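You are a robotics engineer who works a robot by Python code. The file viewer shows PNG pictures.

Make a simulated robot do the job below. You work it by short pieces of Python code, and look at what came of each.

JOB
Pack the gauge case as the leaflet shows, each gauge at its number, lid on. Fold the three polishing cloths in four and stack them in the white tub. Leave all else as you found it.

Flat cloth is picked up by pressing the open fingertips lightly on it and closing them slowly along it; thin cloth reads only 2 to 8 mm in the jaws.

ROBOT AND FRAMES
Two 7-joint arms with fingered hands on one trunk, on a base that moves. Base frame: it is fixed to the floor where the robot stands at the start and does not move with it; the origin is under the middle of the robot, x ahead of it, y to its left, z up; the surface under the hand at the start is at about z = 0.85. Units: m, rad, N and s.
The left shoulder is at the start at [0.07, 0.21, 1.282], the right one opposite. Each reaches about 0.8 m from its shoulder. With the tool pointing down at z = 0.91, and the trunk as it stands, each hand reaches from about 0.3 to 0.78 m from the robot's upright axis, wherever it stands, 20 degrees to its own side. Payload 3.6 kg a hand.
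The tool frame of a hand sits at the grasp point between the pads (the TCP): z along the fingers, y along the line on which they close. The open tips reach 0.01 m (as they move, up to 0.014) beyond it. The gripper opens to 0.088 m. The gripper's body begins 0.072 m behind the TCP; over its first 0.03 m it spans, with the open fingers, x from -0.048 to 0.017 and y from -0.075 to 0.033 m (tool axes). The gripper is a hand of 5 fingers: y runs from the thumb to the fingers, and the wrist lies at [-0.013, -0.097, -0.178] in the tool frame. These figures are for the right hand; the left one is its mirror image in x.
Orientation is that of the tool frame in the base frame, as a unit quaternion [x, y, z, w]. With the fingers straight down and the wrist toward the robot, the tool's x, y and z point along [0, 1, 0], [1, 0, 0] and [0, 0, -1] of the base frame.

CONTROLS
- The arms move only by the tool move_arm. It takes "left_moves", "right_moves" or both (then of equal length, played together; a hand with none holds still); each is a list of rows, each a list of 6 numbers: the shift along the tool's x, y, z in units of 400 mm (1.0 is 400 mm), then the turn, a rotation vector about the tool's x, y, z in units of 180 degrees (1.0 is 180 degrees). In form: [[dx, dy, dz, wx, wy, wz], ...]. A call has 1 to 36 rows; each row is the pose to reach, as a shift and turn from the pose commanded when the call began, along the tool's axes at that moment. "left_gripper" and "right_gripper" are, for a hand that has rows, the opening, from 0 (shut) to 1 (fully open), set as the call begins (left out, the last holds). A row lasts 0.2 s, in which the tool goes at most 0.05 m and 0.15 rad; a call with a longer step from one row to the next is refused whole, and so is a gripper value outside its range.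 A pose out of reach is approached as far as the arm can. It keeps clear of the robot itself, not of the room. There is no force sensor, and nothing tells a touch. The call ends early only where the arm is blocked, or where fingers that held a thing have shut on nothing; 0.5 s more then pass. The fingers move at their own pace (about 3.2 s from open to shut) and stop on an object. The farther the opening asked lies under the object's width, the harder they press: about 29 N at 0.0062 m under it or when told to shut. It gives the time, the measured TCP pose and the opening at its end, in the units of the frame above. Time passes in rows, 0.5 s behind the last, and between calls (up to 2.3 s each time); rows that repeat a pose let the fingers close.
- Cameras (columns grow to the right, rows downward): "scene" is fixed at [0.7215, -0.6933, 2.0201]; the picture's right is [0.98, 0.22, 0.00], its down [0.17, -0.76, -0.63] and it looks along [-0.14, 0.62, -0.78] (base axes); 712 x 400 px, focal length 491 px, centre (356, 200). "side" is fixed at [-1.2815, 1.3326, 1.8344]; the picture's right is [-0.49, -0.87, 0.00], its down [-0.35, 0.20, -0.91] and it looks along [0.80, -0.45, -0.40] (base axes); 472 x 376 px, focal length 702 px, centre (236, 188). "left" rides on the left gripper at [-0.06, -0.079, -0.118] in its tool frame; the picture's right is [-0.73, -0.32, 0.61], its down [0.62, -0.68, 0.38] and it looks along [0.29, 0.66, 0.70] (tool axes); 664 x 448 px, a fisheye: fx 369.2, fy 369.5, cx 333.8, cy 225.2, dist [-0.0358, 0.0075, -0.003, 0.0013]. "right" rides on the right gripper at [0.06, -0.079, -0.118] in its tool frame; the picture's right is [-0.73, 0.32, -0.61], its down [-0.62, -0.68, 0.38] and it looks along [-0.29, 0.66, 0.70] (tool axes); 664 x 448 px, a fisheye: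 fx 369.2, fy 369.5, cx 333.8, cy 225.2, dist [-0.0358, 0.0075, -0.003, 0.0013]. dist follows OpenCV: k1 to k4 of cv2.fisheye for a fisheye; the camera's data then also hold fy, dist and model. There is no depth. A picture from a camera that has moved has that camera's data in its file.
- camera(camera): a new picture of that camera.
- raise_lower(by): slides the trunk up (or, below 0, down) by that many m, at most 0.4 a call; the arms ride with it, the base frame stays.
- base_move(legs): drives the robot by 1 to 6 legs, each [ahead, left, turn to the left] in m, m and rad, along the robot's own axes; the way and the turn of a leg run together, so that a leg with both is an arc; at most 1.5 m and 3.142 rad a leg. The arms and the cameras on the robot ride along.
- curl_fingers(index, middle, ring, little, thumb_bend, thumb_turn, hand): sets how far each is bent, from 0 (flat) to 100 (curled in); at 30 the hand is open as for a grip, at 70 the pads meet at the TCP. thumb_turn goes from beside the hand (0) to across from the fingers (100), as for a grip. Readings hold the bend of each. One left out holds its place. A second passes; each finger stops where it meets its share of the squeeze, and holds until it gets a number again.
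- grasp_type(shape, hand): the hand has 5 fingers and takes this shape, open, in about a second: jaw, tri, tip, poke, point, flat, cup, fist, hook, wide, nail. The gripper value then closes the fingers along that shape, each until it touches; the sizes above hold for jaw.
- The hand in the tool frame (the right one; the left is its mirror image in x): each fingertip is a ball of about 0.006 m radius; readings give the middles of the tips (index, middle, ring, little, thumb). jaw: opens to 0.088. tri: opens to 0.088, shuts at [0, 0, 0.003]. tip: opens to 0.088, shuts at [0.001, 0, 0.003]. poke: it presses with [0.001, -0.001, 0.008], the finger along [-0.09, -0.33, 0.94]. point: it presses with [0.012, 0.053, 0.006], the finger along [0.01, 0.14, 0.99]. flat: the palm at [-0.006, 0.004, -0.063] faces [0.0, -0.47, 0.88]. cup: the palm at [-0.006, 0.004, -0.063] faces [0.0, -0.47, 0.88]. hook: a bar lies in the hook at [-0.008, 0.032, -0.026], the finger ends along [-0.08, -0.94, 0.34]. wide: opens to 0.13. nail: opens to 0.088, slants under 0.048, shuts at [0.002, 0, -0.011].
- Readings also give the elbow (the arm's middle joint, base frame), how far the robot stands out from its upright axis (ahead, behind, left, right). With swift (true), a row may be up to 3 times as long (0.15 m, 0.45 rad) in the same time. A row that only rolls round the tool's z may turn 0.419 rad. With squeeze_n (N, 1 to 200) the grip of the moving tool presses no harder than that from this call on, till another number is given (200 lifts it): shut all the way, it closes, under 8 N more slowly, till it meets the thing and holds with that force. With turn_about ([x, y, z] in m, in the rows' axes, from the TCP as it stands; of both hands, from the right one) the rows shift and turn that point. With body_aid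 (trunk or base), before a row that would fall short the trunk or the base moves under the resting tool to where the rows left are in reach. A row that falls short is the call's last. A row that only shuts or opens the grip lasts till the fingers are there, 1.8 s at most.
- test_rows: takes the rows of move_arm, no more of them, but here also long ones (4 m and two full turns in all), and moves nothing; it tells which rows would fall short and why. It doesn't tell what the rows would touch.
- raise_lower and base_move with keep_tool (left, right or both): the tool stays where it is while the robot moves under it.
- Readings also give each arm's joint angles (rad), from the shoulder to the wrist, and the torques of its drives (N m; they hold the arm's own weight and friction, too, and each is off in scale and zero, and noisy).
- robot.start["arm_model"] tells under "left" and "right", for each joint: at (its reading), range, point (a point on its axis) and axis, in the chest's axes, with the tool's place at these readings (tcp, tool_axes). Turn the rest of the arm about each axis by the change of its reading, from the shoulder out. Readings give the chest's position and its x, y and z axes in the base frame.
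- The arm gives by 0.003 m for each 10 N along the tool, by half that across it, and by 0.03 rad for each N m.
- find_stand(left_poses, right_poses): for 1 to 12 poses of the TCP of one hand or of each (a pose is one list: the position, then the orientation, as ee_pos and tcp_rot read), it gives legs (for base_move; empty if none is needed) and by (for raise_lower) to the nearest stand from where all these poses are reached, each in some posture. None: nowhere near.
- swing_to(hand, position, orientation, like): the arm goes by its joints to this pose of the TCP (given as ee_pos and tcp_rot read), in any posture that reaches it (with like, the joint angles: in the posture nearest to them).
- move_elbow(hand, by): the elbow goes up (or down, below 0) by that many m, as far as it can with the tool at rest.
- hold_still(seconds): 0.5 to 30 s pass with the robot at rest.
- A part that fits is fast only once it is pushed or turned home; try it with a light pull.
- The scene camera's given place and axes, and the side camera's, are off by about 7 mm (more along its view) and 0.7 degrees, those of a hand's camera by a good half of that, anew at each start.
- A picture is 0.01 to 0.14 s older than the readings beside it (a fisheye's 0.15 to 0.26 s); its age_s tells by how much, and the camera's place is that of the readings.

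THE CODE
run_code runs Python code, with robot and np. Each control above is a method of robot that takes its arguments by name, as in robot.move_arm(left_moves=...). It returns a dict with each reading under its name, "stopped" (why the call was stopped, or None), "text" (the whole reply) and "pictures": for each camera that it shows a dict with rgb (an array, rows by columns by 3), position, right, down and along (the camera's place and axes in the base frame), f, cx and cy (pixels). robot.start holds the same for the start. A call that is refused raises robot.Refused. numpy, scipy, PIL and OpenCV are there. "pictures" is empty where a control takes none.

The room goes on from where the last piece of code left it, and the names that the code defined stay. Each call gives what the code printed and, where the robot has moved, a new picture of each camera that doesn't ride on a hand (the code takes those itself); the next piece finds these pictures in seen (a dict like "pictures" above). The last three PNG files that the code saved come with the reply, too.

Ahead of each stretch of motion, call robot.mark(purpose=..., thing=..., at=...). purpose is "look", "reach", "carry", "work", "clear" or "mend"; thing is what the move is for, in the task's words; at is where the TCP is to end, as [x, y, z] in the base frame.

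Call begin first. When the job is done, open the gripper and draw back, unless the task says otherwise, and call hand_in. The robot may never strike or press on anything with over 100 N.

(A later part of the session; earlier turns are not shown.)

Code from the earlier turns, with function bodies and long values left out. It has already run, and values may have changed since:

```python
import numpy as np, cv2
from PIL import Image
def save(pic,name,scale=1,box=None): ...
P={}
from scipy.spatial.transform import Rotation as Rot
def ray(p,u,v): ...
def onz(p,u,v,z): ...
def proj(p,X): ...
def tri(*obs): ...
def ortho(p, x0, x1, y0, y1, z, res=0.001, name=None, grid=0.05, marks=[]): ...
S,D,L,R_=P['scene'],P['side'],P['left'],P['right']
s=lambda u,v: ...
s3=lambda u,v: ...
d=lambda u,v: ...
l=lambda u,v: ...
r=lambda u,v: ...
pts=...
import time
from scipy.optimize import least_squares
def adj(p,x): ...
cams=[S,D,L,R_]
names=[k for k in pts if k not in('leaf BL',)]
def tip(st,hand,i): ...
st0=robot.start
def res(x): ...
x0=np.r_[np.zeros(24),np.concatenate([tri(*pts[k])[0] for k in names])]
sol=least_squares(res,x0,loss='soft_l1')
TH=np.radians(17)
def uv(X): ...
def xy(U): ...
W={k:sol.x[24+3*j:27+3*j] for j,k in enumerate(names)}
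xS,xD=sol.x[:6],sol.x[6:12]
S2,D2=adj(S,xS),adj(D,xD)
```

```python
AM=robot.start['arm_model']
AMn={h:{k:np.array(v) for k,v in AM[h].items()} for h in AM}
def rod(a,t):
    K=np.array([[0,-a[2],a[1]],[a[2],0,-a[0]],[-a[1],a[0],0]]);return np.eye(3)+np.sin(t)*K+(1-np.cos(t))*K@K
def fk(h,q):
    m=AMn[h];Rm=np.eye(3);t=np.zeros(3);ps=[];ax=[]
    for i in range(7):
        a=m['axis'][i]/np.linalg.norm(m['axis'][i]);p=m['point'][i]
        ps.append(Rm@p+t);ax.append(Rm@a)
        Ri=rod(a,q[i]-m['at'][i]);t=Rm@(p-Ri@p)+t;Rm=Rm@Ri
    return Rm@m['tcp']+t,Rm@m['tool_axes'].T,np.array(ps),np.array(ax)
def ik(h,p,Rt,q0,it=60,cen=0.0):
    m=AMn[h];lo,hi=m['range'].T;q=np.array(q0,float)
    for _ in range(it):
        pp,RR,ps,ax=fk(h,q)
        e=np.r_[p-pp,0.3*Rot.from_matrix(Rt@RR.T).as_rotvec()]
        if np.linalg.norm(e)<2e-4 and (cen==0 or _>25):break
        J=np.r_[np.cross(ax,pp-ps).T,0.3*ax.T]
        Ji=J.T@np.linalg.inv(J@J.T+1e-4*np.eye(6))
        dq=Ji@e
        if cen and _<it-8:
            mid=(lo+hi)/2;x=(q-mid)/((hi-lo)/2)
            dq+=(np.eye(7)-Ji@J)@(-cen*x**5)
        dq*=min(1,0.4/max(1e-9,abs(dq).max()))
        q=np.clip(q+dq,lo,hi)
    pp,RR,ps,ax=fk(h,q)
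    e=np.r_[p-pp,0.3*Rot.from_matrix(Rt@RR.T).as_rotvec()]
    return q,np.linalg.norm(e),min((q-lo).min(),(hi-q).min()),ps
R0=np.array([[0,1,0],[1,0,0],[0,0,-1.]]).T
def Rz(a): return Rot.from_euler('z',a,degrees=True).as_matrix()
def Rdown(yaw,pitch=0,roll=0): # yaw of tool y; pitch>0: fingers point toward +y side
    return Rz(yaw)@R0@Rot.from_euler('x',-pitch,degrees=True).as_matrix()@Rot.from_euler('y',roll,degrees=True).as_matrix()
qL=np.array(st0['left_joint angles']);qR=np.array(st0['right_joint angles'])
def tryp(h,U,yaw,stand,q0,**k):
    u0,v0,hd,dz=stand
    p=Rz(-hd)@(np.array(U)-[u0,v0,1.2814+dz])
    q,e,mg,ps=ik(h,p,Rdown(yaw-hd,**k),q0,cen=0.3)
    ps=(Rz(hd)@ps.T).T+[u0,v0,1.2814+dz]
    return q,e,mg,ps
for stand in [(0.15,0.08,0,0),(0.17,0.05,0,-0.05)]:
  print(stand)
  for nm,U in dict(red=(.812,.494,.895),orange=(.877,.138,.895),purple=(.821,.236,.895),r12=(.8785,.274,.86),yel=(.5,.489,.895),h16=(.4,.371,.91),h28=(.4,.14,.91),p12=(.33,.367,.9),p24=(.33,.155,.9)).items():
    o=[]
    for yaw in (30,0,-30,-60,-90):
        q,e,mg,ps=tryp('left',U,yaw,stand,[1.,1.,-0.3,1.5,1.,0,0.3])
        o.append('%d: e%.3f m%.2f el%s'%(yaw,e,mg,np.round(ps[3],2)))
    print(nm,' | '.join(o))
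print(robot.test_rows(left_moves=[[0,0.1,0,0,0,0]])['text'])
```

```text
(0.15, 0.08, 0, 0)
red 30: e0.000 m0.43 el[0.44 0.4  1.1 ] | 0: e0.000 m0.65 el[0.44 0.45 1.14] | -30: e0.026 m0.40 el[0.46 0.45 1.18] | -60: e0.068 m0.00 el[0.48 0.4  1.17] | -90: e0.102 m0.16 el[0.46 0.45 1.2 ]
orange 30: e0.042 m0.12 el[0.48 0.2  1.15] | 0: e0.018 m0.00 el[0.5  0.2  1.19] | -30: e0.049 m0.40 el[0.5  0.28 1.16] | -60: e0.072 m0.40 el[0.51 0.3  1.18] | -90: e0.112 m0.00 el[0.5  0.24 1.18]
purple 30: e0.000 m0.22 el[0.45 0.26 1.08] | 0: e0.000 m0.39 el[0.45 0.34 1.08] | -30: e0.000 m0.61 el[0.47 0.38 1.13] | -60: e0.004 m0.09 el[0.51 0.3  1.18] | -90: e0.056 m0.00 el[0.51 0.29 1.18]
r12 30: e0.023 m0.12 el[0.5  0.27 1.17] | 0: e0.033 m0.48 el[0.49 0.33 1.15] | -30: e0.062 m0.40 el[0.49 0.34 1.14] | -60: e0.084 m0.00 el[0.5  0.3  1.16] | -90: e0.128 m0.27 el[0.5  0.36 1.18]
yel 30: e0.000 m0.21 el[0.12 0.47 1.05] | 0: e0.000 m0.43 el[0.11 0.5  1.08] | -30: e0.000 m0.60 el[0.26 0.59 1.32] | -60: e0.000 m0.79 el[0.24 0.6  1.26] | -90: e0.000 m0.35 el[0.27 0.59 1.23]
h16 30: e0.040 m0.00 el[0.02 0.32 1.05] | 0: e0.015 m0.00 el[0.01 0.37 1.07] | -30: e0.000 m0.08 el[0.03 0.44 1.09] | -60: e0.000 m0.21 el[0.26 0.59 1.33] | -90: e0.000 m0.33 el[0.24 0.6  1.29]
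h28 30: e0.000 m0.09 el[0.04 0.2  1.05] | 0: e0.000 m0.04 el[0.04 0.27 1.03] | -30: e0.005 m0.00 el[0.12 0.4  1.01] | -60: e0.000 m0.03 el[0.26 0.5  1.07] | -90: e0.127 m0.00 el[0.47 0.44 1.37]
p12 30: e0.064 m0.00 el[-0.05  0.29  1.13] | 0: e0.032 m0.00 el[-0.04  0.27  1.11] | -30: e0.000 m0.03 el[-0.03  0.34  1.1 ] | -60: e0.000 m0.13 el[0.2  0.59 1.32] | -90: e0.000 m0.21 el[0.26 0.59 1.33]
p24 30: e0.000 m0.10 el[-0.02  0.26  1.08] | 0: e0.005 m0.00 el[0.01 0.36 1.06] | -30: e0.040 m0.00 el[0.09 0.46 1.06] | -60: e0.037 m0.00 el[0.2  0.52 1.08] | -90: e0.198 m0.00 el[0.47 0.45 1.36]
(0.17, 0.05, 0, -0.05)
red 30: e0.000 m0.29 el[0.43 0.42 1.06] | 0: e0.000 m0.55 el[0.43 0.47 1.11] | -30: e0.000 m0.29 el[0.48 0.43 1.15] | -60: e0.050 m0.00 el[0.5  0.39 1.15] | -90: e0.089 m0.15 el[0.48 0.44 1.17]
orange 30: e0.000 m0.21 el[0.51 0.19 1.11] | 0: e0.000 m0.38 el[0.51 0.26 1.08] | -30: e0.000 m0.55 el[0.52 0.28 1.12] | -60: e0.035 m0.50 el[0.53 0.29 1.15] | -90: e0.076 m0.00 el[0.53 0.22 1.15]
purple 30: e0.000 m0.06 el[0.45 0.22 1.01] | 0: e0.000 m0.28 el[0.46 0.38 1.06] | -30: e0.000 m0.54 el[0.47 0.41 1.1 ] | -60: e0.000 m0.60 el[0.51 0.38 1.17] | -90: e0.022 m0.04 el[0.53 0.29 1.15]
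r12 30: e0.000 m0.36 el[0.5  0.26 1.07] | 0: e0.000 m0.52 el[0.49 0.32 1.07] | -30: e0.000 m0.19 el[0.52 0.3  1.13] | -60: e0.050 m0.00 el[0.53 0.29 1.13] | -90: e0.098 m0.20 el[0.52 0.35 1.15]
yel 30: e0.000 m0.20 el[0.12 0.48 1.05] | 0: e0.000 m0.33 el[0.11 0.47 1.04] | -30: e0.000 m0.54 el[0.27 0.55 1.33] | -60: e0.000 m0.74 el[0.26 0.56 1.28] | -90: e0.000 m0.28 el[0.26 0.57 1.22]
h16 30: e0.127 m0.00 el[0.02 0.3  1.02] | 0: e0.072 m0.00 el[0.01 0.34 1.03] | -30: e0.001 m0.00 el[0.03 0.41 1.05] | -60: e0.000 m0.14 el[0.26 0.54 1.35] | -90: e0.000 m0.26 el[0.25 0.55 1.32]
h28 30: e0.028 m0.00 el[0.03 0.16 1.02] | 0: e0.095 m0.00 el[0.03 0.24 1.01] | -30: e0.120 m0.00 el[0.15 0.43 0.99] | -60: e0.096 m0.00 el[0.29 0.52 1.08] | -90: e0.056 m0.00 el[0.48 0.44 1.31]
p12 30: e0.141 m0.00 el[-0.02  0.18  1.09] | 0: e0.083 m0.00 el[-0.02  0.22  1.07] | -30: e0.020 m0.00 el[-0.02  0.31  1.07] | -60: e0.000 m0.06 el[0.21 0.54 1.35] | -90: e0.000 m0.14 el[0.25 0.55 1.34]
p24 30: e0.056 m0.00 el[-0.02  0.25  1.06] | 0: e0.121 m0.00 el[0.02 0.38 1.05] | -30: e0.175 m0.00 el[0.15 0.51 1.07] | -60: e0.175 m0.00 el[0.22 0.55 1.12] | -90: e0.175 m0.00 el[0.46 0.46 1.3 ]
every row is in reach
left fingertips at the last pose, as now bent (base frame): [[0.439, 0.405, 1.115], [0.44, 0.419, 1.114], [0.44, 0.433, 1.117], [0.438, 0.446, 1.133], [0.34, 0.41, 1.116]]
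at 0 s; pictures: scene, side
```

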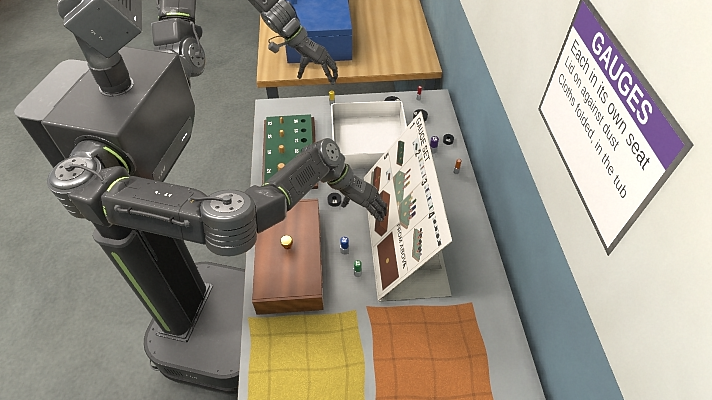

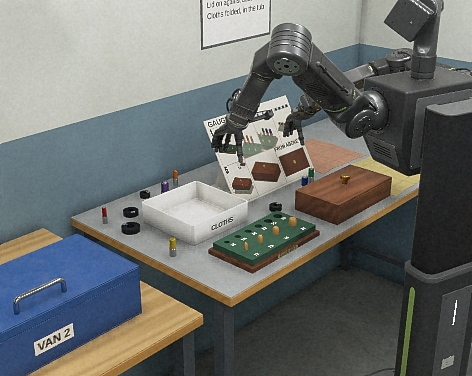

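```python
def analytic(h,U,Rt,stand,n=24):
    # sweep elbow swivel; returns list of (margin,q,elbow,wrist) in table frame
    u0,v0,hd,dz=stand
    p=Rz(-hd)@(np.array(U)-[u0,v0,1.2814+dz]);Rc=Rz(-hd)@Rt
    out=[]
    seeds=[[1.,1.,-0.3,1.5,1.,0,0.3],[0.3,2.0,-0.8,2.2,1.4,-0.2,0.7],[0.3,1.2,-0.6,2.0,0.5,0.5,0.],[0,0.5,0,2,0,0,0]]
    for sd in seeds:
        sd=np.array(sd)
        if h=='right': sd=sd*[1,1,-1,1,-1,1,-1]
        q,e,mg,ps=ik(h,p,Rc,sd,it=40,cen=0.3)
        if e<0.001:
            # clearance of wrist and forearm from the chest box
            c=9
            for t in np.linspace(0,1,5):
                for X in (ps[3]*t+ps[5]*(1-t),ps[5]*t+p*(1-t)):
                    dd=np.maximum(np.maximum(np.array([-.17,-.13,-.25])-X,X-np.array([.12,.13,.08])),0)
                    c=min(c,np.linalg.norm(dd))
            out.append((min(mg,(c-0.06)*8),mg,c,q,(Rz(hd)@ps.T).T+[u0,v0,1.2814+dz]))
    out.sort(key=lambda a:-a[0])
    return out[0] if out else None
T=dict(red=(.812,.494,.895),orange=(.877,.138,.895),r12=(.8785,.274,.86),h16=(.4,.371,.91),h28=(.4,.14,.91),p12=(.33,.367,.9),p19=(.33,.236,.9),p24=(.33,.155,.9))
t0=time.time()
for stand,dzs in [((0.12,0.12,-17),(-0.05,0.05,0.12)),((0.12,0.2,-17),(-0.05,0.05,0.12)),((0.14,0.1,0),(-0.1,0.05,0.12))]:
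  for dz in dzs:
    print(stand,dz)
    for nm,U in T.items():
        if dz>0.06 and U[0]>0.7: continue
        o=[]
        for yaw in (0,-30,-60,-90):
            a=analytic('left',U,Rdown(yaw),stand+(dz,))
            o.append('%d: --'%yaw if a is None else '%d: m%.2f c%.2f ez%.2f'%(yaw,a[1],a[2],a[4][3][2]))
        print('  ',nm,' | '.join(o))
print(time.time()-t0)
```

```text
(0.12, 0.12, -17) -0.05
   red 0: m0.58 c0.35 ez1.11 | -30: m0.44 c0.34 ez1.12 | -60: -- | -90: --
   orange 0: m0.42 c0.27 ez1.11 | -30: m0.61 c0.28 ez1.12 | -60: -- | -90: --
   r12 0: m0.54 c0.29 ez1.09 | -30: m0.55 c0.30 ez1.12 | -60: -- | -90: --
   h16 0: -- | -30: -- | -60: m0.02 c0.22 ez1.36 | -90: m0.14 c0.22 ez1.35
   h28 0: -- | -30: -- | -60: -- | -90: --
   p12 0: -- | -30: -- | -60: -- | -90: m0.02 c0.19 ez1.35
   p19 0: -- | -30: -- | -60: -- | -90: --
   p24 0: -- | -30: -- | -60: -- | -90: --
(0.12, 0.12, -17) 0.05
   red 0: m0.75 c0.31 ez1.16 | -30: -- | -60: -- | -90: --
   orange 0: -- | -30: -- | -60: -- | -90: --
   r12 0: -- | -30: -- | -60: -- | -90: --
   h16 0: m0.09 c0.08 ez1.14 | -30: m0.17 c0.11 ez1.13 | -60: m0.28 c0.25 ez1.35 | -90: m0.38 c0.26 ez1.35
   h28 0: m0.19 c0.00 ez1.08 | -30: m0.11 c0.05 ez1.10 | -60: m0.14 c0.09 ez1.15 | -90: m0.23 c0.14 ez1.17
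   p12 0: m0.10 c0.15 ez1.26 | -30: m0.16 c0.20 ez1.30 | -60: m0.23 c0.23 ez1.33 | -90: m0.29 c0.23 ez1.34
   p19 0: m0.07 c0.03 ez1.14 | -30: m0.05 c0.08 ez1.18 | -60: m0.07 c0.11 ez1.17 | -90: m0.12 c0.13 ez1.24
   p24 0: m0.17 c0.00 ez1.11 | -30: m0.10 c0.00 ez1.10 | -60: m0.09 c0.04 ez1.15 | -90: m0.13 c0.08 ez1.17
(0.12, 0.12, -17) 0.12
   h16 0: m0.32 c0.19 ez1.30 | -30: m0.42 c0.23 ez1.34 | -60: m0.51 c0.27 ez1.35 | -90: m0.61 c0.29 ez1.35
   h28 0: m0.19 c0.05 ez1.13 | -30: m0.28 c0.08 ez1.16 | -60: m0.39 c0.11 ez1.20 | -90: m0.47 c0.16 ez1.21
   p12 0: m0.21 c0.17 ez1.28 | -30: m0.41 c0.21 ez1.31 | -60: m0.48 c0.25 ez1.34 | -90: m0.53 c0.27 ez1.34
   p19 0: m0.18 c0.08 ez1.19 | -30: m0.32 c0.11 ez1.22 | -60: m0.33 c0.14 ez1.26 | -90: m0.38 c0.16 ez1.27
   p24 0: m0.25 c0.05 ez1.15 | -30: m0.29 c0.07 ez1.16 | -60: m0.35 c0.08 ez1.17 | -90: m0.39 c0.11 ez1.21
(0.12, 0.2, -17) -0.05
   red 0: m0.52 c0.34 ez1.11 | -30: m0.73 c0.35 ez1.16 | -60: m0.36 c0.34 ez1.16 | -90: --
   orange 0: -- | -30: -- | -60: -- | -90: --
   r12 0: m0.51 c0.27 ez1.09 | -30: m0.53 c0.28 ez1.11 | -60: -- | -90: --
   h16 0: -- | -30: -- | -60: -- | -90: --
   h28 0: m0.02 c0.00 ez0.99 | -30: -- | -60: -- | -90: m0.08 c0.15 ez1.08
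   p12 0: -- | -30: -- | -60: -- | -90: --
   p19 0: -- | -30: -- | -60: -- | -90: --
   p24 0: m0.08 c0.00 ez1.02 | -30: -- | -60: -- | -90: --
(0.12, 0.2, -17) 0.05
   red 0: m0.74 c0.31 ez1.17 | -30: m0.68 c0.31 ez1.17 | -60: -- | -90: --
   orange 0: -- | -30: -- | -60: -- | -90: --
   r12 0: -- | -30: -- | -60: -- | -90: --
   h16 0: m0.04 c0.10 ez1.14 | -30: m0.08 c0.13 ez1.13 | -60: m0.16 c0.18 ez1.29 | -90: m0.26 c0.20 ez1.29
   h28 0: m0.15 c0.00 ez1.06 | -30: m0.11 c0.03 ez1.04 | -60: m0.26 c0.10 ez1.10 | -90: m0.33 c0.14 ez1.12
   p12 0: m0.04 c0.08 ez1.19 | -30: m0.07 c0.13 ez1.24 | -60: m0.11 c0.16 ez1.28 | -90: m0.16 c0.17 ez1.29
   p19 0: m0.17 c0.00 ez1.11 | -30: m0.10 c0.00 ez1.10 | -60: m0.09 c0.04 ez1.15 | -90: m0.13 c0.08 ez1.17
   p24 0: m0.20 c0.00 ez1.09 | -30: m0.20 c0.00 ez1.06 | -60: m0.19 c0.03 ez1.08 | -90: m0.22 c0.08 ez1.11
(0.12, 0.2, -17) 0.12
   h16 0: m0.25 c0.10 ez1.19 | -30: m0.33 c0.16 ez1.28 | -60: m0.40 c0.20 ez1.28 | -90: m0.49 c0.23 ez1.32
   h28 0: m0.22 c0.04 ez1.12 | -30: m0.21 c0.07 ez1.12 | -60: m0.49 c0.10 ez1.15 | -90: m0.56 c0.14 ez1.17
   p12 0: m0.16 c0.11 ez1.23 | -30: m0.33 c0.15 ez1.26 | -60: m0.37 c0.18 ez1.29 | -90: m0.42 c0.20 ez1.29
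   p19 0: m0.25 c0.05 ez1.15 | -30: m0.29 c0.07 ez1.16 | -60: m0.35 c0.08 ez1.17 | -90: m0.39 c0.11 ez1.21
   p24 0: m0.26 c0.04 ez1.14 | -30: m0.27 c0.06 ez1.12 | -60: m0.44 c0.07 ez1.15 | -90: m0.47 c0.10 ez1.16
(0.14, 0.1, 0) -0.1
   red 0: m0.47 c0.32 ez1.08 | -30: m0.51 c0.32 ez1.14 | -60: -- | -90: --
   orange 0: -- | -30: -- | -60: -- | -90: --
   r12 0: m0.49 c0.26 ez1.08 | -30: -- | -60: -- | -90: --
   h16 0: -- | -30: -- | -60: -- | -90: m0.13 c0.20 ez1.33
   h28 0: -- | -30: -- | -60: -- | -90: --
   p12 0: -- | -30: -- | -60: -- | -90: --
   p19 0: -- | -30: -- | -60: -- | -90: --
   p24 0: -- | -30: -- | -60: -- | -90: --
(0.14, 0.1, 0) 0.05
   red 0: -- | -30: -- | -60: -- | -90: --
   orange 0: -- | -30: -- | -60: -- | -90: --
   r12 0: -- | -30: -- | -60: -- | -90: --
   h16 0: m0.12 c0.16 ez1.26 | -30: m0.21 c0.21 ez1.20 | -60: m0.33 c0.24 ez1.29 | -90: m0.45 c0.25 ez1.27
   h28 0: m0.17 c0.00 ez1.06 | -30: m0.16 c0.06 ez1.08 | -60: m0.22 c0.10 ez1.12 | -90: m0.33 c0.15 ez1.17
   p12 0: m0.09 c0.08 ez1.15 | -30: m0.16 c0.13 ez1.14 | -60: m0.25 c0.21 ez1.31 | -90: m0.33 c0.22 ez1.30
   p19 0: m0.08 c0.02 ez1.12 | -30: m0.07 c0.07 ez1.17 | -60: m0.10 c0.10 ez1.20 | -90: m0.18 c0.12 ez1.18
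   p24 0: m0.19 c0.00 ez1.09 | -30: m0.13 c0.00 ez1.09 | -60: m0.13 c0.04 ez1.13 | -90: m0.20 c0.09 ez1.14
(0.14, 0.1, 0) 0.12
   h16 0: m0.37 c0.13 ez1.16 | -30: m0.45 c0.22 ez1.26 | -60: m0.56 c0.26 ez1.30 | -90: m0.67 c0.28 ez1.29
   h28 0: m0.21 c0.06 ez1.11 | -30: m0.36 c0.08 ez1.15 | -60: m0.46 c0.12 ez1.17 | -90: m0.56 c0.16 ez1.22
   p12 0: m0.35 c0.17 ez1.28 | -30: m0.41 c0.21 ez1.31 | -60: m0.49 c0.24 ez1.31 | -90: m0.56 c0.25 ez1.31
   p19 0: m0.24 c0.08 ez1.18 | -30: m0.33 c0.10 ez1.19 | -60: m0.36 c0.12 ez1.17 | -90: m0.43 c0.15 ez1.21
   p24 0: m0.26 c0.06 ez1.14 | -30: m0.38 c0.07 ez1.15 | -60: m0.38 c0.08 ez1.15 | -90: m0.44 c0.11 ez1.19
9.023967504501343
at 0 s; pictures: none, as the robot has not moved
```

```python
def onplane(p,u,v,n,c):
    o,dd=ray(p,u,v);n=np.array(n,float);return o+dd*(c-n@o)/(n@dd)
for nm,(u,v) in dict(blr=(1222,525),blf=(1125,480),mid=(1090,395),tlf=(1092,238),tlr=(1235,275)).items():
    print('chest',nm,onplane(D2,u/3,v/3,[0,1,0],0.13))
for nm,(u,v) in dict(tfr=(470,142),colR=(748,965),colL=(850,740),colRb=(625,935),baseFR=(935,1105),baseRR=(590,1010),baseL=(830,650)).items():
    print(nm,[onz(S2,u/4,100+v/4,z) for z in ((0.2,0.25,0.3) if nm!='tfr' else (1.35,1.37))])
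print('prop',uv(onz(L,788/2,262/2,0.85)),uv(onz(S2,220+693/3,60+708/3,0.85)),'leaf bottom',uv(onz(L,986/2,354/2,0.85)),uv(onz(S2,220+475/3,60+722/3,0.85)))
n=xy([1,0,0])
print('leg',uv(onplane(D2,700/3,1000/3,n,0.256)),uv(onplane(D2,672/3,1000/3,n,0.256)))
print('ring far-left',uv(onz(D2,60+283/4,100+499/4,0.866)),uv(onz(D2,60+282/4,100+438/4,0.866)))
print('far leg',uv(onz(D2,1035/3,810/3,0)))
print('cloth',[uv(onz(S2,220+u/3,60+v/3,0.85)) for u,v in[(85,772),(410,752),(441,740),(756,729)]])
print('cloth side',[uv(onz(D2,u/3,v/3,0.85)) for u,v in[(1097,466),(935,416),(965,520)]])
print('cloth r',[uv(onz(R_,u/2,v/2,0.85)) for u,v in[(724,834),(981,841),(977,817),(1013,834)]])
```

```text
chest blr [-0.0641  0.13    1.1446]
chest blf [0.062  0.13   1.1431]
chest mid [0.1182 0.13   1.207 ]
chest tlf [0.1312 0.13   1.3499]
chest tlr [-0.0494  0.13    1.3604]
tfr [array([ 0.1179, -0.1226,  1.35  ]), array([ 0.1359, -0.1396,  1.37  ])]
colR [array([-0.0805, -0.1083,  0.2   ]), array([-0.0585, -0.1243,  0.25  ]), array([-0.0365, -0.1403,  0.3   ])]
colL [array([-0.0807,  0.1397,  0.2   ]), array([-0.0587,  0.1169,  0.25  ]), array([-0.0367,  0.0941,  0.3   ])]
colRb [array([-0.2099, -0.1064,  0.2   ]), array([-0.1843, -0.1224,  0.25  ]), array([-0.1588, -0.1384,  0.3   ])]
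baseFR [array([ 0.1441, -0.1947,  0.2   ]), array([ 0.1599, -0.2083,  0.25  ]), array([ 0.1757, -0.2219,  0.3   ])]
baseRR [array([-0.2076, -0.1821,  0.2   ]), array([-0.1821, -0.1961,  0.25  ]), array([-0.1566, -0.21  ,  0.3   ])]
baseL [array([-0.1443,  0.2361,  0.2   ]), array([-0.1206,  0.2107,  0.25  ]), array([-0.0969,  0.1852,  0.3   ])]
prop [0.7762 0.1317 0.85  ] [ 0.777  -0.2904  0.85  ] leaf bottom [0.5859 0.1289 0.85  ] [ 0.5857 -0.2892  0.85  ]
leg [0.256  0.4974 0.7071] [0.256  0.5337 0.7259]
ring far-left [0.7206 0.4643 0.866 ] [0.807  0.3954 0.866 ]
far leg [ 0.9014 -1.0186  0.    ]
cloth [array([ 0.2509, -0.3102,  0.85  ]), array([ 0.5273, -0.3129,  0.85  ]), array([ 0.5548, -0.3038,  0.85  ]), array([ 0.8274, -0.3143,  0.85  ])]
cloth side [array([ 0.5483, -0.5664,  0.85  ]), array([ 0.8215, -0.577 ,  0.85  ]), array([ 0.5632, -0.3007,  0.85  ])]
cloth r [array([ 0.5246, -0.3065,  0.85  ]), array([ 0.5287, -0.5797,  0.85  ]), array([ 0.5487, -0.5725,  0.85  ]), array([ 0.5345, -0.6377,  0.85  ])]
at 0 s; pictures: none, as the robot has not moved
```

```python
def analytic(h,U,Rt,stand,n=24):
    u0,v0,hd,dz=stand
    p=Rz(-hd)@(np.array(U)-[u0,v0,1.2814+dz]);Rc=Rz(-hd)@Rt
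    out=[]
    seeds=[[1.,1.,-0.3,1.5,1.,0,0.3],[0.3,2.0,-0.8,2.2,1.4,-0.2,0.7],[0.3,1.2,-0.6,2.0,0.5,0.5,0.],[0,0.5,0,2,0,0,0]]
    for sd in seeds:
        sd=np.array(sd)
        if h=='right': sd=sd*[1,1,-1,1,-1,1,-1]
        q,e,mg,ps=ik(h,p,Rc,sd,it=40,cen=0.3)
        if e<0.001:
            c=9
            for t in np.linspace(0,1,5):
                for X in (ps[3]*t+ps[5]*(1-t),ps[5]*t+p*(1-t)):
                    dd=np.maximum(np.maximum(np.array([-.17,-.13,-.14])-X,X-np.array([.13,.13,.08])),0)
                    c=min(c,np.linalg.norm(dd))
            out.append((min(mg,(c-0.06)*8),mg,c,q,(Rz(hd)@ps.T).T+[u0,v0,1.2814+dz]))
    out.sort(key=lambda a:-a[0])
    return out[0] if out else None
def table(h,T,stand,yaws):
    for nm,U in T.items():
        o=[]
        for yaw in yaws:
            a=analytic(h,U,Rdown(yaw),stand)
            o.append('%d: --'%yaw if a is None else '%d: m%.2f c%.2f j4 %.2f ez%.2f'%(yaw,a[1],a[2],a[3][3],a[4][3][2]))
        print('  ',nm,' | '.join(o))
far=dict(red=(.812,.494,.895),orange=(.877,.138,.895),purple=(.821,.236,.895),r12=(.8785,.274,.86),r19=(.806,.396,.86),r24=(.72,.464,.86))
near=dict(yel=(.5,.489,.895),h16=(.4,.371,.91),h18=(.4,.325,.91),h20=(.4,.279,.91),h28=(.4,.14,.91),p12=(.33,.367,.895),p19=(.33,.236,.895),p24=(.33,.155,.895))
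rt=dict(green=(.5385,-.203,.895),blue=(.508,-.127,.895),r15=(.489,.049,.86),h22=(.4,.233,.91),h25=(.4,.187,.91),p15=(.33,.306,.895),knob=(.357,-.1475,.935),lid=(.353,.257,.96))
for st in [(0.15,0.07,-17),(0.14,0.05,-25)]:
    print(st);table('left',far,st+(-0.08,),(-15,-30,-45,-60));table('left',near,st+(0.11,),(-15,-30,-45,-60,-90));table('right',rt,st+(0.11,),(0,30,45,60,90))
print(qR,qL)
```

```text
(0.15, 0.07, -17)
   red -15: m0.56 c0.36 j4 1.08 ez1.11 | -30: m0.44 c0.36 j4 0.88 ez1.11 | -45: m0.28 c0.35 j4 0.58 ez1.13 | -60: --
   orange -15: m0.41 c0.30 j4 1.16 ez1.08 | -30: m0.52 c0.30 j4 1.08 ez1.09 | -45: m0.64 c0.31 j4 0.95 ez1.13 | -60: m0.64 c0.31 j4 0.73 ez1.16
   purple -15: m0.43 c0.33 j4 1.52 ez1.09 | -30: m0.52 c0.34 j4 1.44 ez1.09 | -45: m0.70 c0.35 j4 1.33 ez1.14 | -60: m0.68 c0.34 j4 1.17 ez1.17
   r12 -15: m0.53 c0.31 j4 1.09 ez1.07 | -30: m0.69 c0.33 j4 0.96 ez1.11 | -45: m0.72 c0.33 j4 0.76 ez1.14 | -60: m0.26 c0.30 j4 0.30 ez1.11
   r19 -15: m0.62 c0.35 j4 1.34 ez1.09 | -30: m0.58 c0.35 j4 1.22 ez1.09 | -45: m0.51 c0.35 j4 1.05 ez1.10 | -60: m0.40 c0.35 j4 0.83 ez1.13
   r24 -15: m0.95 c0.39 j4 1.57 ez1.20 | -30: m0.74 c0.38 j4 1.45 ez1.19 | -45: m0.57 c0.38 j4 1.31 ez1.17 | -60: m0.44 c0.38 j4 1.14 ez1.14
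   yel -15: m0.50 c0.21 j4 1.68 ez1.15 | -30: m0.93 c0.38 j4 1.59 ez1.36 | -45: m0.91 c0.38 j4 1.49 ez1.36 | -60: m0.83 c0.38 j4 1.40 ez1.35 | -90: m0.57 c0.38 j4 1.24 ez1.33
   h16 -15: m0.40 c0.29 j4 2.11 ez1.34 | -30: m0.26 c0.12 j4 2.06 ez1.18 | -45: m0.50 c0.33 j4 2.01 ez1.36 | -60: m0.55 c0.34 j4 1.96 ez1.37 | -90: m0.63 c0.35 j4 1.89 ez1.37
   h18 -15: m0.32 c0.26 j4 2.19 ez1.32 | -30: m0.36 c0.27 j4 2.15 ez1.33 | -45: m0.41 c0.29 j4 2.11 ez1.34 | -60: m0.45 c0.31 j4 2.06 ez1.35 | -90: m0.53 c0.32 j4 1.99 ez1.35
   h20 -15: m0.27 c0.22 j4 2.24 ez1.29 | -30: m0.30 c0.24 j4 2.21 ez1.30 | -45: m0.33 c0.26 j4 2.18 ez1.32 | -60: m0.37 c0.27 j4 2.14 ez1.33 | -90: m0.45 c0.29 j4 2.07 ez1.33
   h28 -15: m0.28 c0.14 j4 2.23 ez1.17 | -30: m0.27 c0.17 j4 2.25 ez1.19 | -45: m0.27 c0.18 j4 2.24 ez1.21 | -60: m0.29 c0.19 j4 2.23 ez1.23 | -90: m0.36 c0.21 j4 2.16 ez1.24
   p12 -15: m0.30 c0.28 j4 2.07 ez1.31 | -30: m0.15 c0.06 j4 2.03 ez1.21 | -45: m0.52 c0.31 j4 1.99 ez1.34 | -60: m0.55 c0.33 j4 1.96 ez1.34 | -90: m0.59 c0.34 j4 1.92 ez1.35
   p19 -15: m0.24 c0.20 j4 2.21 ez1.23 | -30: m0.31 c0.21 j4 2.20 ez1.25 | -45: m0.32 c0.23 j4 2.19 ez1.26 | -60: m0.33 c0.24 j4 2.18 ez1.28 | -90: m0.37 c0.25 j4 2.15 ez1.28
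   p24 -15: m0.23 c0.17 j4 2.19 ez1.18 | -30: m0.31 c0.18 j4 2.21 ez1.19 | -45: m0.30 c0.19 j4 2.21 ez1.20 | -60: m0.30 c0.20 j4 2.21 ez1.22 | -90: m0.32 c0.20 j4 2.19 ez1.24
   green 0: m0.50 c0.23 j4 1.72 ez1.11 | 30: m0.75 c0.27 j4 1.61 ez1.17 | 45: m0.82 c0.28 j4 1.52 ez1.20 | 60: m0.77 c0.29 j4 1.41 ez1.22 | 90: m0.56 c0.29 j4 1.17 ez1.25
   blue 0: m0.42 c0.19 j4 1.83 ez1.09 | 30: m0.62 c0.23 j4 1.77 ez1.13 | 45: m0.72 c0.25 j4 1.70 ez1.16 | 60: m0.76 c0.26 j4 1.62 ez1.19 | 90: m0.43 c0.28 j4 1.42 ez1.28
   r15 0: m0.40 c0.18 j4 1.55 ez1.08 | 30: m0.55 c0.18 j4 1.59 ez1.09 | 45: m0.59 c0.19 j4 1.56 ez1.10 | 60: m0.65 c0.20 j4 1.50 ez1.11 | 90: m0.63 c0.20 j4 1.32 ez1.16
   h22 0: m0.06 c0.13 j4 1.35 ez1.12 | 30: m0.23 c0.16 j4 1.50 ez1.09 | 45: m0.29 c0.16 j4 1.53 ez1.09 | 60: m0.31 c0.16 j4 1.52 ez1.09 | 90: m0.29 c0.15 j4 1.41 ez1.12
   h25 0: m0.18 c0.14 j4 1.53 ez1.11 | 30: m0.33 c0.16 j4 1.66 ez1.09 | 45: m0.37 c0.16 j4 1.68 ez1.09 | 60: m0.39 c0.16 j4 1.66 ez1.09 | 90: m0.44 c0.17 j4 1.55 ez1.12
   p15 0: -- | 30: m0.08 c0.13 j4 1.24 ez1.12 | 45: m0.12 c0.14 j4 1.30 ez1.11 | 60: m0.14 c0.15 j4 1.33 ez1.10 | 90: m0.13 c0.14 j4 1.26 ez1.11
   knob 0: m0.22 c0.15 j4 2.29 ez1.14 | 30: m0.27 c0.17 j4 2.25 ez1.13 | 45: m0.31 c0.20 j4 2.20 ez1.16 | 60: m0.36 c0.21 j4 2.15 ez1.18 | 90: m0.48 c0.24 j4 2.03 ez1.23
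   lid 0: m0.03 c0.11 j4 1.47 ez1.14 | 30: m0.17 c0.12 j4 1.65 ez1.11 | 45: m0.22 c0.11 j4 1.69 ez1.09 | 60: m0.23 c0.11 j4 1.70 ez1.09 | 90: m0.27 c0.13 j4 1.61 ez1.12
(0.14, 0.05, -25)
   red -15: m0.75 c0.38 j4 0.99 ez1.17 | -30: m0.50 c0.38 j4 0.76 ez1.14 | -45: m0.12 c0.35 j4 0.20 ez1.14 | -60: --
   orange -15: m0.42 c0.32 j4 1.27 ez1.08 | -30: m0.50 c0.32 j4 1.20 ez1.09 | -45: m0.67 c0.34 j4 1.07 ez1.14 | -60: m0.65 c0.33 j4 0.88 ez1.16
   purple -15: m0.51 c0.36 j4 1.57 ez1.11 | -30: m0.54 c0.36 j4 1.49 ez1.10 | -45: m0.52 c0.36 j4 1.37 ez1.10 | -60: m0.52 c0.36 j4 1.22 ez1.13
   r12 -15: m0.57 c0.34 j4 1.14 ez1.07 | -30: m0.56 c0.33 j4 1.01 ez1.08 | -45: m0.62 c0.34 j4 0.81 ez1.12 | -60: m0.37 c0.33 j4 0.45 ez1.12
   r19 -15: m0.87 c0.38 j4 1.32 ez1.15 | -30: m0.78 c0.38 j4 1.18 ez1.14 | -45: m0.54 c0.37 j4 1.00 ez1.12 | -60: m0.30 c0.36 j4 0.76 ez1.12
   r24 -15: m0.66 c0.37 j4 1.50 ez1.27 | -30: m0.68 c0.38 j4 1.37 ez1.26 | -45: m0.76 c0.38 j4 1.22 ez1.23 | -60: m0.47 c0.39 j4 1.04 ez1.18
   yel -15: m0.43 c0.20 j4 1.57 ez1.15 | -30: m0.69 c0.38 j4 1.47 ez1.36 | -45: m0.66 c0.38 j4 1.36 ez1.35 | -60: m0.61 c0.38 j4 1.26 ez1.35 | -90: m0.46 c0.38 j4 1.09 ez1.33
   h16 -15: m0.21 c0.08 j4 2.04 ez1.19 | -30: m0.26 c0.10 j4 1.98 ez1.18 | -45: m0.59 c0.35 j4 1.93 ez1.37 | -60: m0.64 c0.36 j4 1.88 ez1.37 | -90: m0.71 c0.38 j4 1.80 ez1.38
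   h18 -15: m0.35 c0.28 j4 2.13 ez1.33 | -30: m0.18 c0.08 j4 2.09 ez1.20 | -45: m0.21 c0.11 j4 2.04 ez1.19 | -60: m0.52 c0.33 j4 1.99 ez1.37 | -90: m0.59 c0.35 j4 1.92 ez1.37
   h20 -15: m0.30 c0.25 j4 2.20 ez1.31 | -30: m0.35 c0.26 j4 2.17 ez1.32 | -45: m0.38 c0.28 j4 2.13 ez1.34 | -60: m0.42 c0.30 j4 2.09 ez1.35 | -90: m0.49 c0.32 j4 2.02 ez1.36
   h28 -15: m0.20 c0.14 j4 2.27 ez1.19 | -30: m0.25 c0.18 j4 2.27 ez1.23 | -45: m0.26 c0.20 j4 2.26 ez1.25 | -60: m0.27 c0.21 j4 2.24 ez1.26 | -90: m0.34 c0.22 j4 2.18 ez1.18
   p12 -15: m0.09 c0.04 j4 1.98 ez1.22 | -30: m0.16 c0.05 j4 1.94 ez1.21 | -45: m0.15 c0.07 j4 1.90 ez1.21 | -60: m0.62 c0.34 j4 1.86 ez1.34 | -90: m0.68 c0.36 j4 1.83 ez1.36
   p19 -15: m0.18 c0.21 j4 2.18 ez1.25 | -30: m0.31 c0.23 j4 2.17 ez1.27 | -45: m0.36 c0.24 j4 2.15 ez1.28 | -60: m0.38 c0.26 j4 2.14 ez1.29 | -90: m0.40 c0.28 j4 2.11 ez1.31
   p24 -15: m0.19 c0.18 j4 2.20 ez1.20 | -30: m0.27 c0.19 j4 2.21 ez1.21 | -45: m0.30 c0.20 j4 2.21 ez1.23 | -60: m0.30 c0.21 j4 2.21 ez1.24 | -90: m0.32 c0.23 j4 2.19 ez1.27
   green 0: m0.49 c0.21 j4 1.59 ez1.11 | 30: m0.69 c0.24 j4 1.47 ez1.16 | 45: m0.74 c0.26 j4 1.38 ez1.18 | 60: m0.69 c0.26 j4 1.26 ez1.20 | 90: m0.51 c0.25 j4 0.95 ez1.25
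   blue 0: m0.41 c0.18 j4 1.70 ez1.09 | 30: m0.58 c0.21 j4 1.64 ez1.13 | 45: m0.66 c0.23 j4 1.56 ez1.15 | 60: m0.69 c0.24 j4 1.47 ez1.18 | 90: m0.51 c0.25 j4 1.23 ez1.26
   r15 0: m0.30 c0.16 j4 1.39 ez1.09 | 30: m0.44 c0.17 j4 1.42 ez1.09 | 45: m0.47 c0.17 j4 1.39 ez1.10 | 60: m0.49 c0.17 j4 1.32 ez1.12 | 90: m0.40 c0.17 j4 1.10 ez1.16
   h22 0: -- | 30: m0.12 c0.15 j4 1.34 ez1.10 | 45: m0.15 c0.15 j4 1.36 ez1.10 | 60: m0.16 c0.15 j4 1.35 ez1.10 | 90: m0.11 c0.13 j4 1.20 ez1.13
   h25 0: m0.10 c0.14 j4 1.38 ez1.11 | 30: m0.25 c0.16 j4 1.51 ez1.09 | 45: m0.28 c0.16 j4 1.53 ez1.09 | 60: m0.29 c0.16 j4 1.51 ez1.10 | 90: m0.25 c0.15 j4 1.36 ez1.13
   p15 0: -- | 30: -- | 45: m0.02 c0.13 j4 1.14 ez1.12 | 60: m0.03 c0.13 j4 1.16 ez1.12 | 90: --
   knob 0: m0.29 c0.14 j4 2.23 ez1.12 | 30: m0.33 c0.17 j4 2.18 ez1.14 | 45: m0.38 c0.19 j4 2.14 ez1.15 | 60: m0.44 c0.20 j4 2.07 ez1.16 | 90: m0.35 c0.23 j4 1.94 ez1.18
   lid 0: -- | 30: m0.11 c0.12 j4 1.51 ez1.11 | 45: m0.13 c0.12 j4 1.54 ez1.11 | 60: m0.15 c0.12 j4 1.55 ez1.10 | 90: m0.11 c0.12 j4 1.44 ez1.13
[ 1.627  0.164 -1.866  1.52  -2.176  1.206 -1.58 ] [ 0.304  2.37  -0.792  2.368  1.429 -0.227  0.686]
at 0 s; pictures: none, as the robot has not moved
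```

```python
from scipy.spatial.transform import Slerp
RT=Rz(17)
ST=dict(robot.start)
def upd(r):
    global ST
    if r.get('left_ee_pos') is not None: ST={k:v for k,v in r.items() if k!='pictures'}
    return r
def pose(h,st=None):
    st=st or ST
    return RT.T@np.array(st[h+'_ee_pos']),RT.T@Rot.from_quat(st[h+'_tcp_rot']).as_matrix()
def yaw_of(Rm): return np.degrees(np.arctan2(Rm[1,1],Rm[0,1]))
def dense(p0,R0_,wps,rad):
    Pn=[p0]+[np.array(w[0],float) for w in wps];Rs=[R0_]
    for w in wps: Rs.append(Rs[-1] if len(w)<2 or w[1] is None else (Rdown(w[1]) if np.isscalar(w[1]) else w[1]))
    n=len(Pn)-1
    sl=Slerp(np.arange(n+1),Rot.from_matrix(np.array(Rs)))
    ts=np.linspace(0,n,n*200+1)
    Pa=np.array(Pn);Q=np.stack([np.interp(ts,np.arange(n+1),Pa[:,k]) for k in range(3)],1)
    for i in range(1,n):
        la,lb=np.linalg.norm(Pa[i]-Pa[i-1]),np.linalg.norm(Pa[i+1]-Pa[i])
        if la<1e-5 or lb<1e-5: continue
        rr=min(rad,0.45*la,0.45*lb);a,b=rr/la,rr/lb
        if rr<=0: continue
        A=Pa[i]+(Pa[i-1]-Pa[i])*a;B=Pa[i]+(Pa[i+1]-Pa[i])*b
        m=(ts>=i-a)&(ts<=i+b);s_=np.where(ts[m]<i,0.5*(ts[m]-(i-a))/a,0.5+0.5*(ts[m]-i)/b)[:,None]
        Q[m]=(1-s_)**2*A+2*s_*(1-s_)*Pa[i]+s_**2*B
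    return ts,Q,sl(ts)
def path(h,wps,v=0.04,w=0.12,rad=0.04,n=None,vend=None,start=None):
    p0,R0_=start or pose(h)
    ts,Q,Rr=dense(p0,R0_,wps,rad)
    dl=np.linalg.norm(np.diff(Q,axis=0),axis=1);da=(Rr[1:]*Rr[:-1].inv()).magnitude()
    c=np.maximum(dl/v,da/w)+1e-9;cs=np.r_[0,np.cumsum(c)]
    # ease in and out
    f=np.minimum(1,np.minimum(np.sqrt((cs[:-1]+0.25)/1.2),np.sqrt((cs[-1]-cs[1:]+0.12)/1.5)))
    c=c/f
    if vend:
        rem=np.cumsum(dl[::-1])[::-1];c=np.where(rem<vend[1],np.maximum(c,dl/vend[0]),c)
    cs=np.r_[0,np.cumsum(c)]
    N=n or max(1,int(np.ceil(cs[-1])))
    idx=np.interp(np.linspace(0,cs[-1],N+1)[1:],cs,np.arange(len(cs)))
    out=[]
    for x in idx:
        i=min(int(x),len(Q)-2);a=x-i
        out.append((Q[i]*(1-a)+Q[i+1]*a,Rr[int(round(x))].as_matrix()))
    return out
def torows(h,ps,start=None):
    p0,R0_=start or pose(h)
    return [list(map(float,np.r_[R0_.T@(p-p0)/0.4,Rot.from_matrix(R0_.T@Rm).as_rotvec()/np.pi])) for p,Rm in ps]
def show(h=None):
    for hh in ([h] if h else ['left','right']):
        p,Rm=pose(hh)
        print(hh,'uvz',p,'yaw %.1f'%yaw_of(Rm),'z-axis',Rm[:,2],'grip',ST[hh+'_grip_width'],'q',ST[hh+'_joint angles'],'elbow',np.round(uv(ST[hh+'_elbow']),3))
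    print('t',ST['t'],'base',ST['robot x, y, heading'],'chest',ST['chest position'],'stopped',ST.get('stopped'))
def mark(purpose,thing,U): robot.mark(purpose=purpose,thing=thing,at=[float(x) for x in xy(U)])
def go(h,wps,grip=None,hold=0,test=False,quiet=False,kw={},start=None,**k):
    ps=path(h,wps,start=start,**k);ps+= [ps[-1]]*hold
    rows=torows(h,ps,start)
    if test:
        print(len(rows),robot.test_rows(**{h+'_moves':rows})['text']);return
    a={h+'_moves':rows};a.update(kw)
    if grip is not None: a[h+'_gripper']=float(grip)
    r=upd(robot.move_arm(**a))
    if not quiet or r['stopped']: show(h)
    if r['stopped']: print(r['text'].split('\n')[0:3]);raise RuntimeError('stopped: '+str(r['stopped']))
    return r
def go2(wl,wr,gl=None,gr=None,hold=0,test=False,kw={},**k):
    n=max(len(path('left',wl,**k)),len(path('right',wr,**k)))
    a={}
    for h,wp in(('left',wl),('right',wr)):
        ps=path(h,wp,n=n,**k);ps+=[ps[-1]]*hold;a[h+'_moves']=torows(h,ps)
    if test:
        print(n,robot.test_rows(**a)['text']);return
    if gl is not None:a['left_gripper']=float(gl)
    if gr is not None:a['right_gripper']=float(gr)
    a.update(kw)
    r=upd(robot.move_arm(**a));show()
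    if r['stopped']: raise RuntimeError('stopped: '+str(r['stopped']))
    return r
LOG=[]
def cam(c,name=None,scale=2):
    r=robot.camera(camera=c);p=dict(r['pictures'][c]);p['cam']=c;p['st']=dict(ST);p['id']=len(LOG);LOG.append(p)
    if name: save(p,name,scale)
    return p
for p_,c_ in((L,'left'),(R_,'right')):
    p_['cam']=c_;p_['st']=dict(ST);p_['id']=len(LOG);LOG.append(p_)
show()
# right-hand posture along its later jobs, from the present one
def follow(h,q,poses,stand):
    u0,v0,hd,dz=stand
    for nm,U,yw in poses:
        p=Rz(-hd)@(np.array(U)-[u0,v0,1.2814+dz]);Rc=Rz(-hd)@(Rdown(yw) if np.isscalar(yw) else yw)
        pp,RR,_,_=fk(h,q);sl=Slerp([0,1],Rot.from_matrix([RR,Rc]))
        for t in np.linspace(0,1,9)[1:]:
            q,e,mg,ps=ik(h,pp*(1-t)+p*t,sl(t).as_matrix(),q,it=30,cen=0.1)
        print(nm,'e%.3f m%.2f'%(e,mg),np.round(q,2),np.round(Rz(hd)@ps[3]+[u0,v0,1.2814+dz],2))
    return q
follow('right',qR,[('park',(0.40,-0.30,1.2),45),('green',(.5385,-.203,.895),75),('h22',(.4,.233,.91),40),('knob',(.357,-.1475,.935),60),('lid',(.353,.257,.96),60)],(0.15,0.07,-17,0.11))
go('right',[((0.26,-0.37,1.15),45)],test=True)
```

```text
left uvz [0.4564 0.2906 1.1167] yaw -17.2 z-axis [-0.0018 -0.0009 -1.    ] grip 0.0876 q [0.304, 2.37, -0.792, 2.368, 1.429, -0.227, 0.686] elbow [0.155 0.412 1.484]
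right uvz [ 0.5583 -0.1205  1.0321] yaw -16.9 z-axis [-0.0027  0.0008 -1.    ] grip 0.0876 q [1.627, 0.164, -1.866, 1.52, -2.176, 1.206, -1.58] elbow [ 0.292 -0.333  1.29 ]
t 0.0 base [0.0005, -0.0002, 0.002] chest [0.0029, 0.0019, 1.2814] stopped None
park e0.207 m0.00 [ 1.67  1.66 -1.7   2.3  -1.28  0.98 -3.  ] [ 0.06 -0.45  1.39]
green e0.464 m0.00 [ 0.68  0.54 -1.06  1.12 -1.56  1.04 -3.  ] [ 0.29 -0.34  1.19]
h22 e0.010 m0.00 [ 0.94 -0.34 -2.24  1.52 -2.86  1.05 -1.62] [ 0.4  -0.1   1.21]
knob e0.000 m0.10 [ 1.03  1.08 -2.1   2.15 -2.64  0.34 -2.91] [ 0.21 -0.44  1.29]
lid e0.000 m0.04 [ 0.87 -0.27 -2.07  1.7  -2.82  1.05 -2.11] [ 0.39 -0.11  1.2 ]
12 right hand would fall short: row 9, 10, 11, 12 (row 9: joint 7 at its end (1 is at the shoulder); short by 0.009 m and 0.017 rad; another posture of the arm reaches the last pose; with body_aid the robot looks for a place from which the rows are in reach)
right fingertips at the last pose, as now bent (base frame): [[0.374, -0.233, 1.148], [0.387, -0.239, 1.147], [0.399, -0.246, 1.15], [0.41, -0.254, 1.166], [0.332, -0.323, 1.149]]
at 0 s; pictures: scene, side
```

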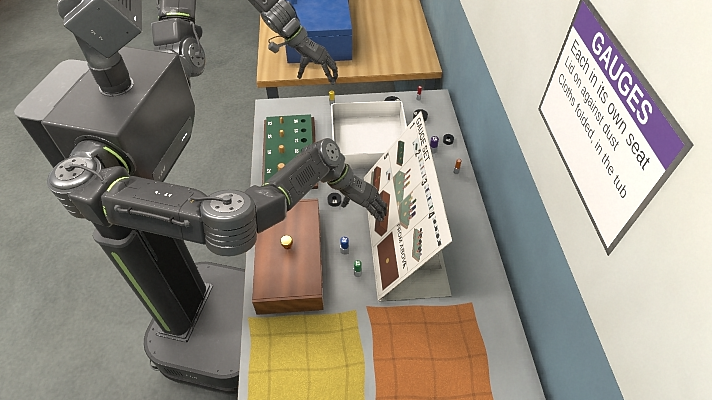

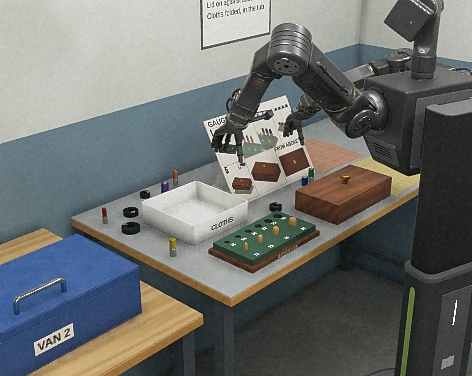

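```python
mark('clear','leaflet',(0.34,-0.25,1.16))
go('right',[((0.34,-0.25,1.16),5)])
p=cam('right','r.png')
def qnat(h,U,Rt,seed=(0.8,0.9,-0.5,1.8,1.,-0.3,0.5)):
    b=ST['robot x, y, heading'];ch=np.array(ST['chest position']);A=np.array(ST['chest axes']).T
    return ik(h,A.T@(RT@np.array(U)-ch),A.T@RT@Rt,np.array(seed),it=60,cen=0.3)
def tb(X):
    ch=np.array(ST['chest position']);A=np.array(ST['chest axes']).T
    return (RT.T@(A@np.array(X).T+(ch if np.ndim(X)==1 else ch[:,None]))).T
q,e,mg,ps=qnat('right',(0.26,-0.36,1.15),Rdown(45));print(q,e,mg,tb(ps[3]))
qa=np.array(ST['right_joint angles'])
for t in np.linspace(0,1,9):
    pp,RR,ps,_=fk('right',qa*(1-t)+q*t);print(tb(pp),tb(ps[5]),tb(ps[3]))
qpark=q
```

```text
right uvz [ 0.3396 -0.2503  1.1593] yaw 5.0 z-axis [ 0.0044  0.001  -1.    ] grip 0.0876 q [2.093, 1.077, -1.887, 2.491, -1.894, 1.141, -2.005] elbow [ 0.076 -0.512  1.358]
t 2.5 base [0.0005, -0.0002, 0.002] chest [0.0021, 0.0006, 1.2816] stopped None
[ 0.7439  1.6849 -0.6125  2.3118  2.0071 -1.0275 -0.4836] 4.287393196801995e-05 0.20149289460135034 [-0.0806 -0.5174  1.3108]
[ 0.3365 -0.2509  1.1606] [ 0.2395 -0.2722  1.3375] [ 0.0741 -0.5128  1.3583]
[ 0.2929 -0.1661  1.182 ] [ 0.2422 -0.2905  1.3341] [ 0.0624 -0.5214  1.3293]
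[ 0.2888 -0.1265  1.2629] [ 0.2424 -0.3123  1.3297] [ 0.045  -0.5271  1.3054]
[ 0.3292 -0.1553  1.3441] [ 0.2397 -0.3363  1.3248] [ 0.0234 -0.5301  1.2878]
[ 0.3863 -0.2374  1.3723] [ 0.234  -0.3609  1.3204] [-0.0006 -0.5307  1.2775]
[ 0.4207 -0.3301  1.3321] [ 0.2258 -0.3847  1.3176] [-0.025  -0.5293  1.2749]
[ 0.4071 -0.39    1.2503] [ 0.2164 -0.4061  1.3176] [-0.0478 -0.5263  1.2801]
[ 0.3465 -0.3967  1.1758] [ 0.2073 -0.424   1.3209] [-0.0669 -0.5222  1.2924]
[ 0.26 -0.36  1.15] [ 0.2005 -0.4374  1.3278] [-0.0806 -0.5174  1.3108]
at 3 s; pictures: scene, side, r.png
```

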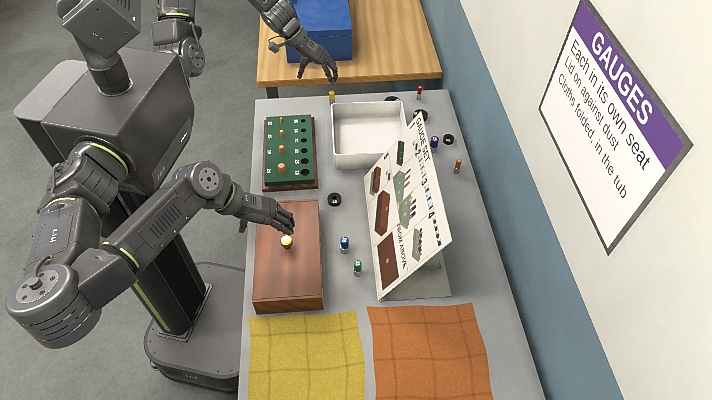

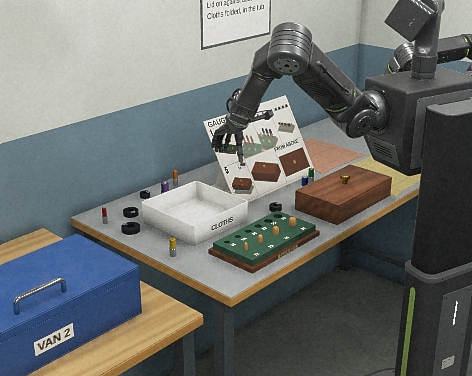

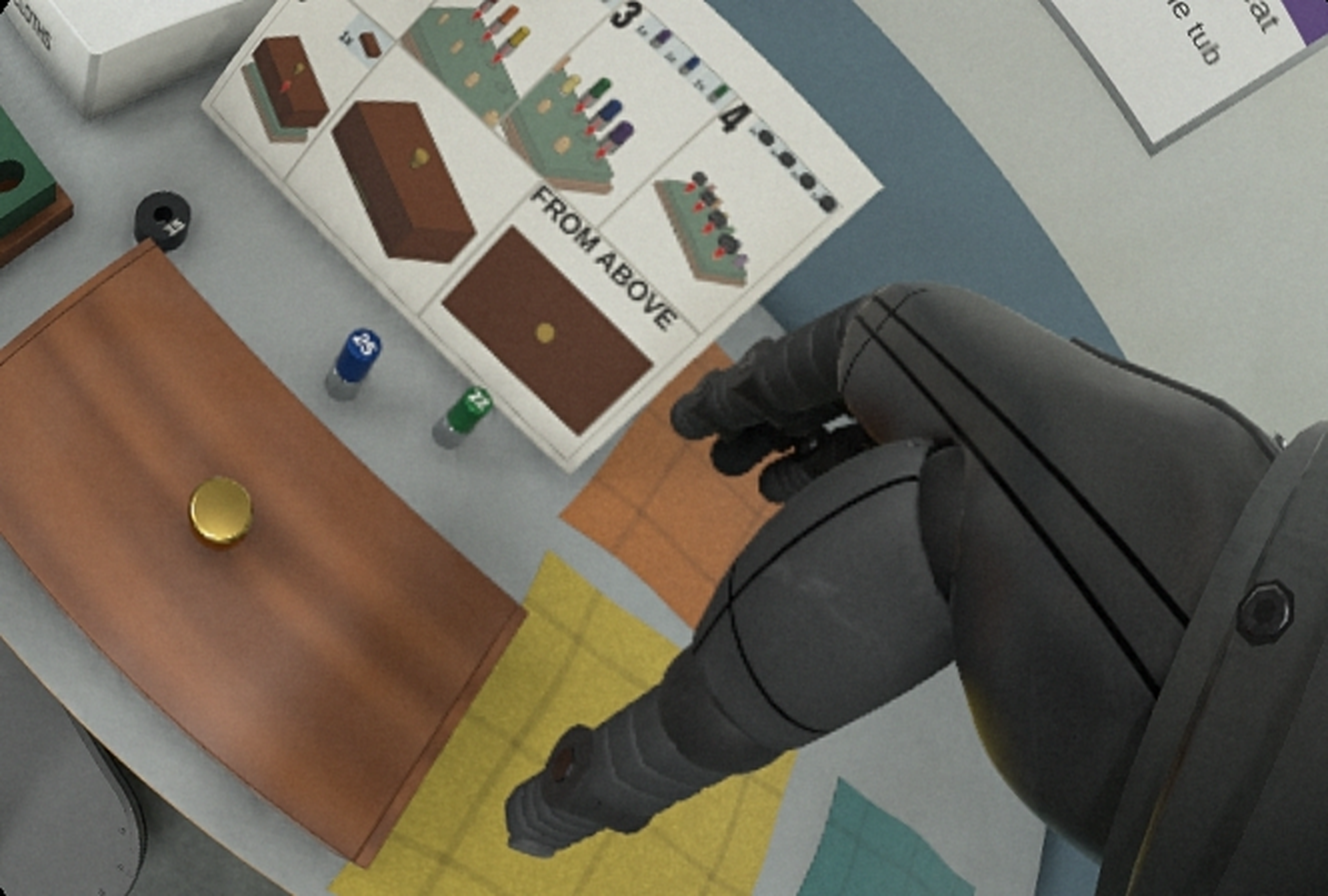

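```python
U=np.array((0.29,-0.34,1.13));Rt=Rdown(45)
q,e,mg,ps=qnat('right',U,Rt);print(q,mg)
mark('reach','green gauge',U)
try:
    upd(robot.swing_to(hand='right',position=list(map(float,RT@U)),orientation=list(map(float,Rot.from_matrix(RT@Rt).as_quat())),like=list(map(float,q))))
except robot.Refused as ex: print('refused',ex)
show()
p=cam('right','r.png')
```

```text
[ 0.9546  1.4917 -0.8341  2.2923  1.8176 -1.0775 -0.335 ] 0.22098383566973467
left uvz [0.4562 0.2895 1.1172] yaw -17.2 z-axis [-0.0045 -0.0001 -1.    ] grip 0.0876 q [0.291, 2.374, -0.784, 2.361, 1.452, -0.22, 0.67] elbow [0.157 0.41  1.484]
right uvz [ 0.2902 -0.3404  1.1302] yaw 45.0 z-axis [ 0.0007 -0.0027 -1.    ] grip 0.0879 q [0.979, 1.504, -0.855, 2.299, 1.826, -1.073, -0.34] elbow [-0.04  -0.526  1.273]
t 7.2 base [0.0005, -0.0002, 0.002] chest [0.0015, -0.0, 1.2807] stopped None
at 7 s; pictures: scene, side, r.png
```

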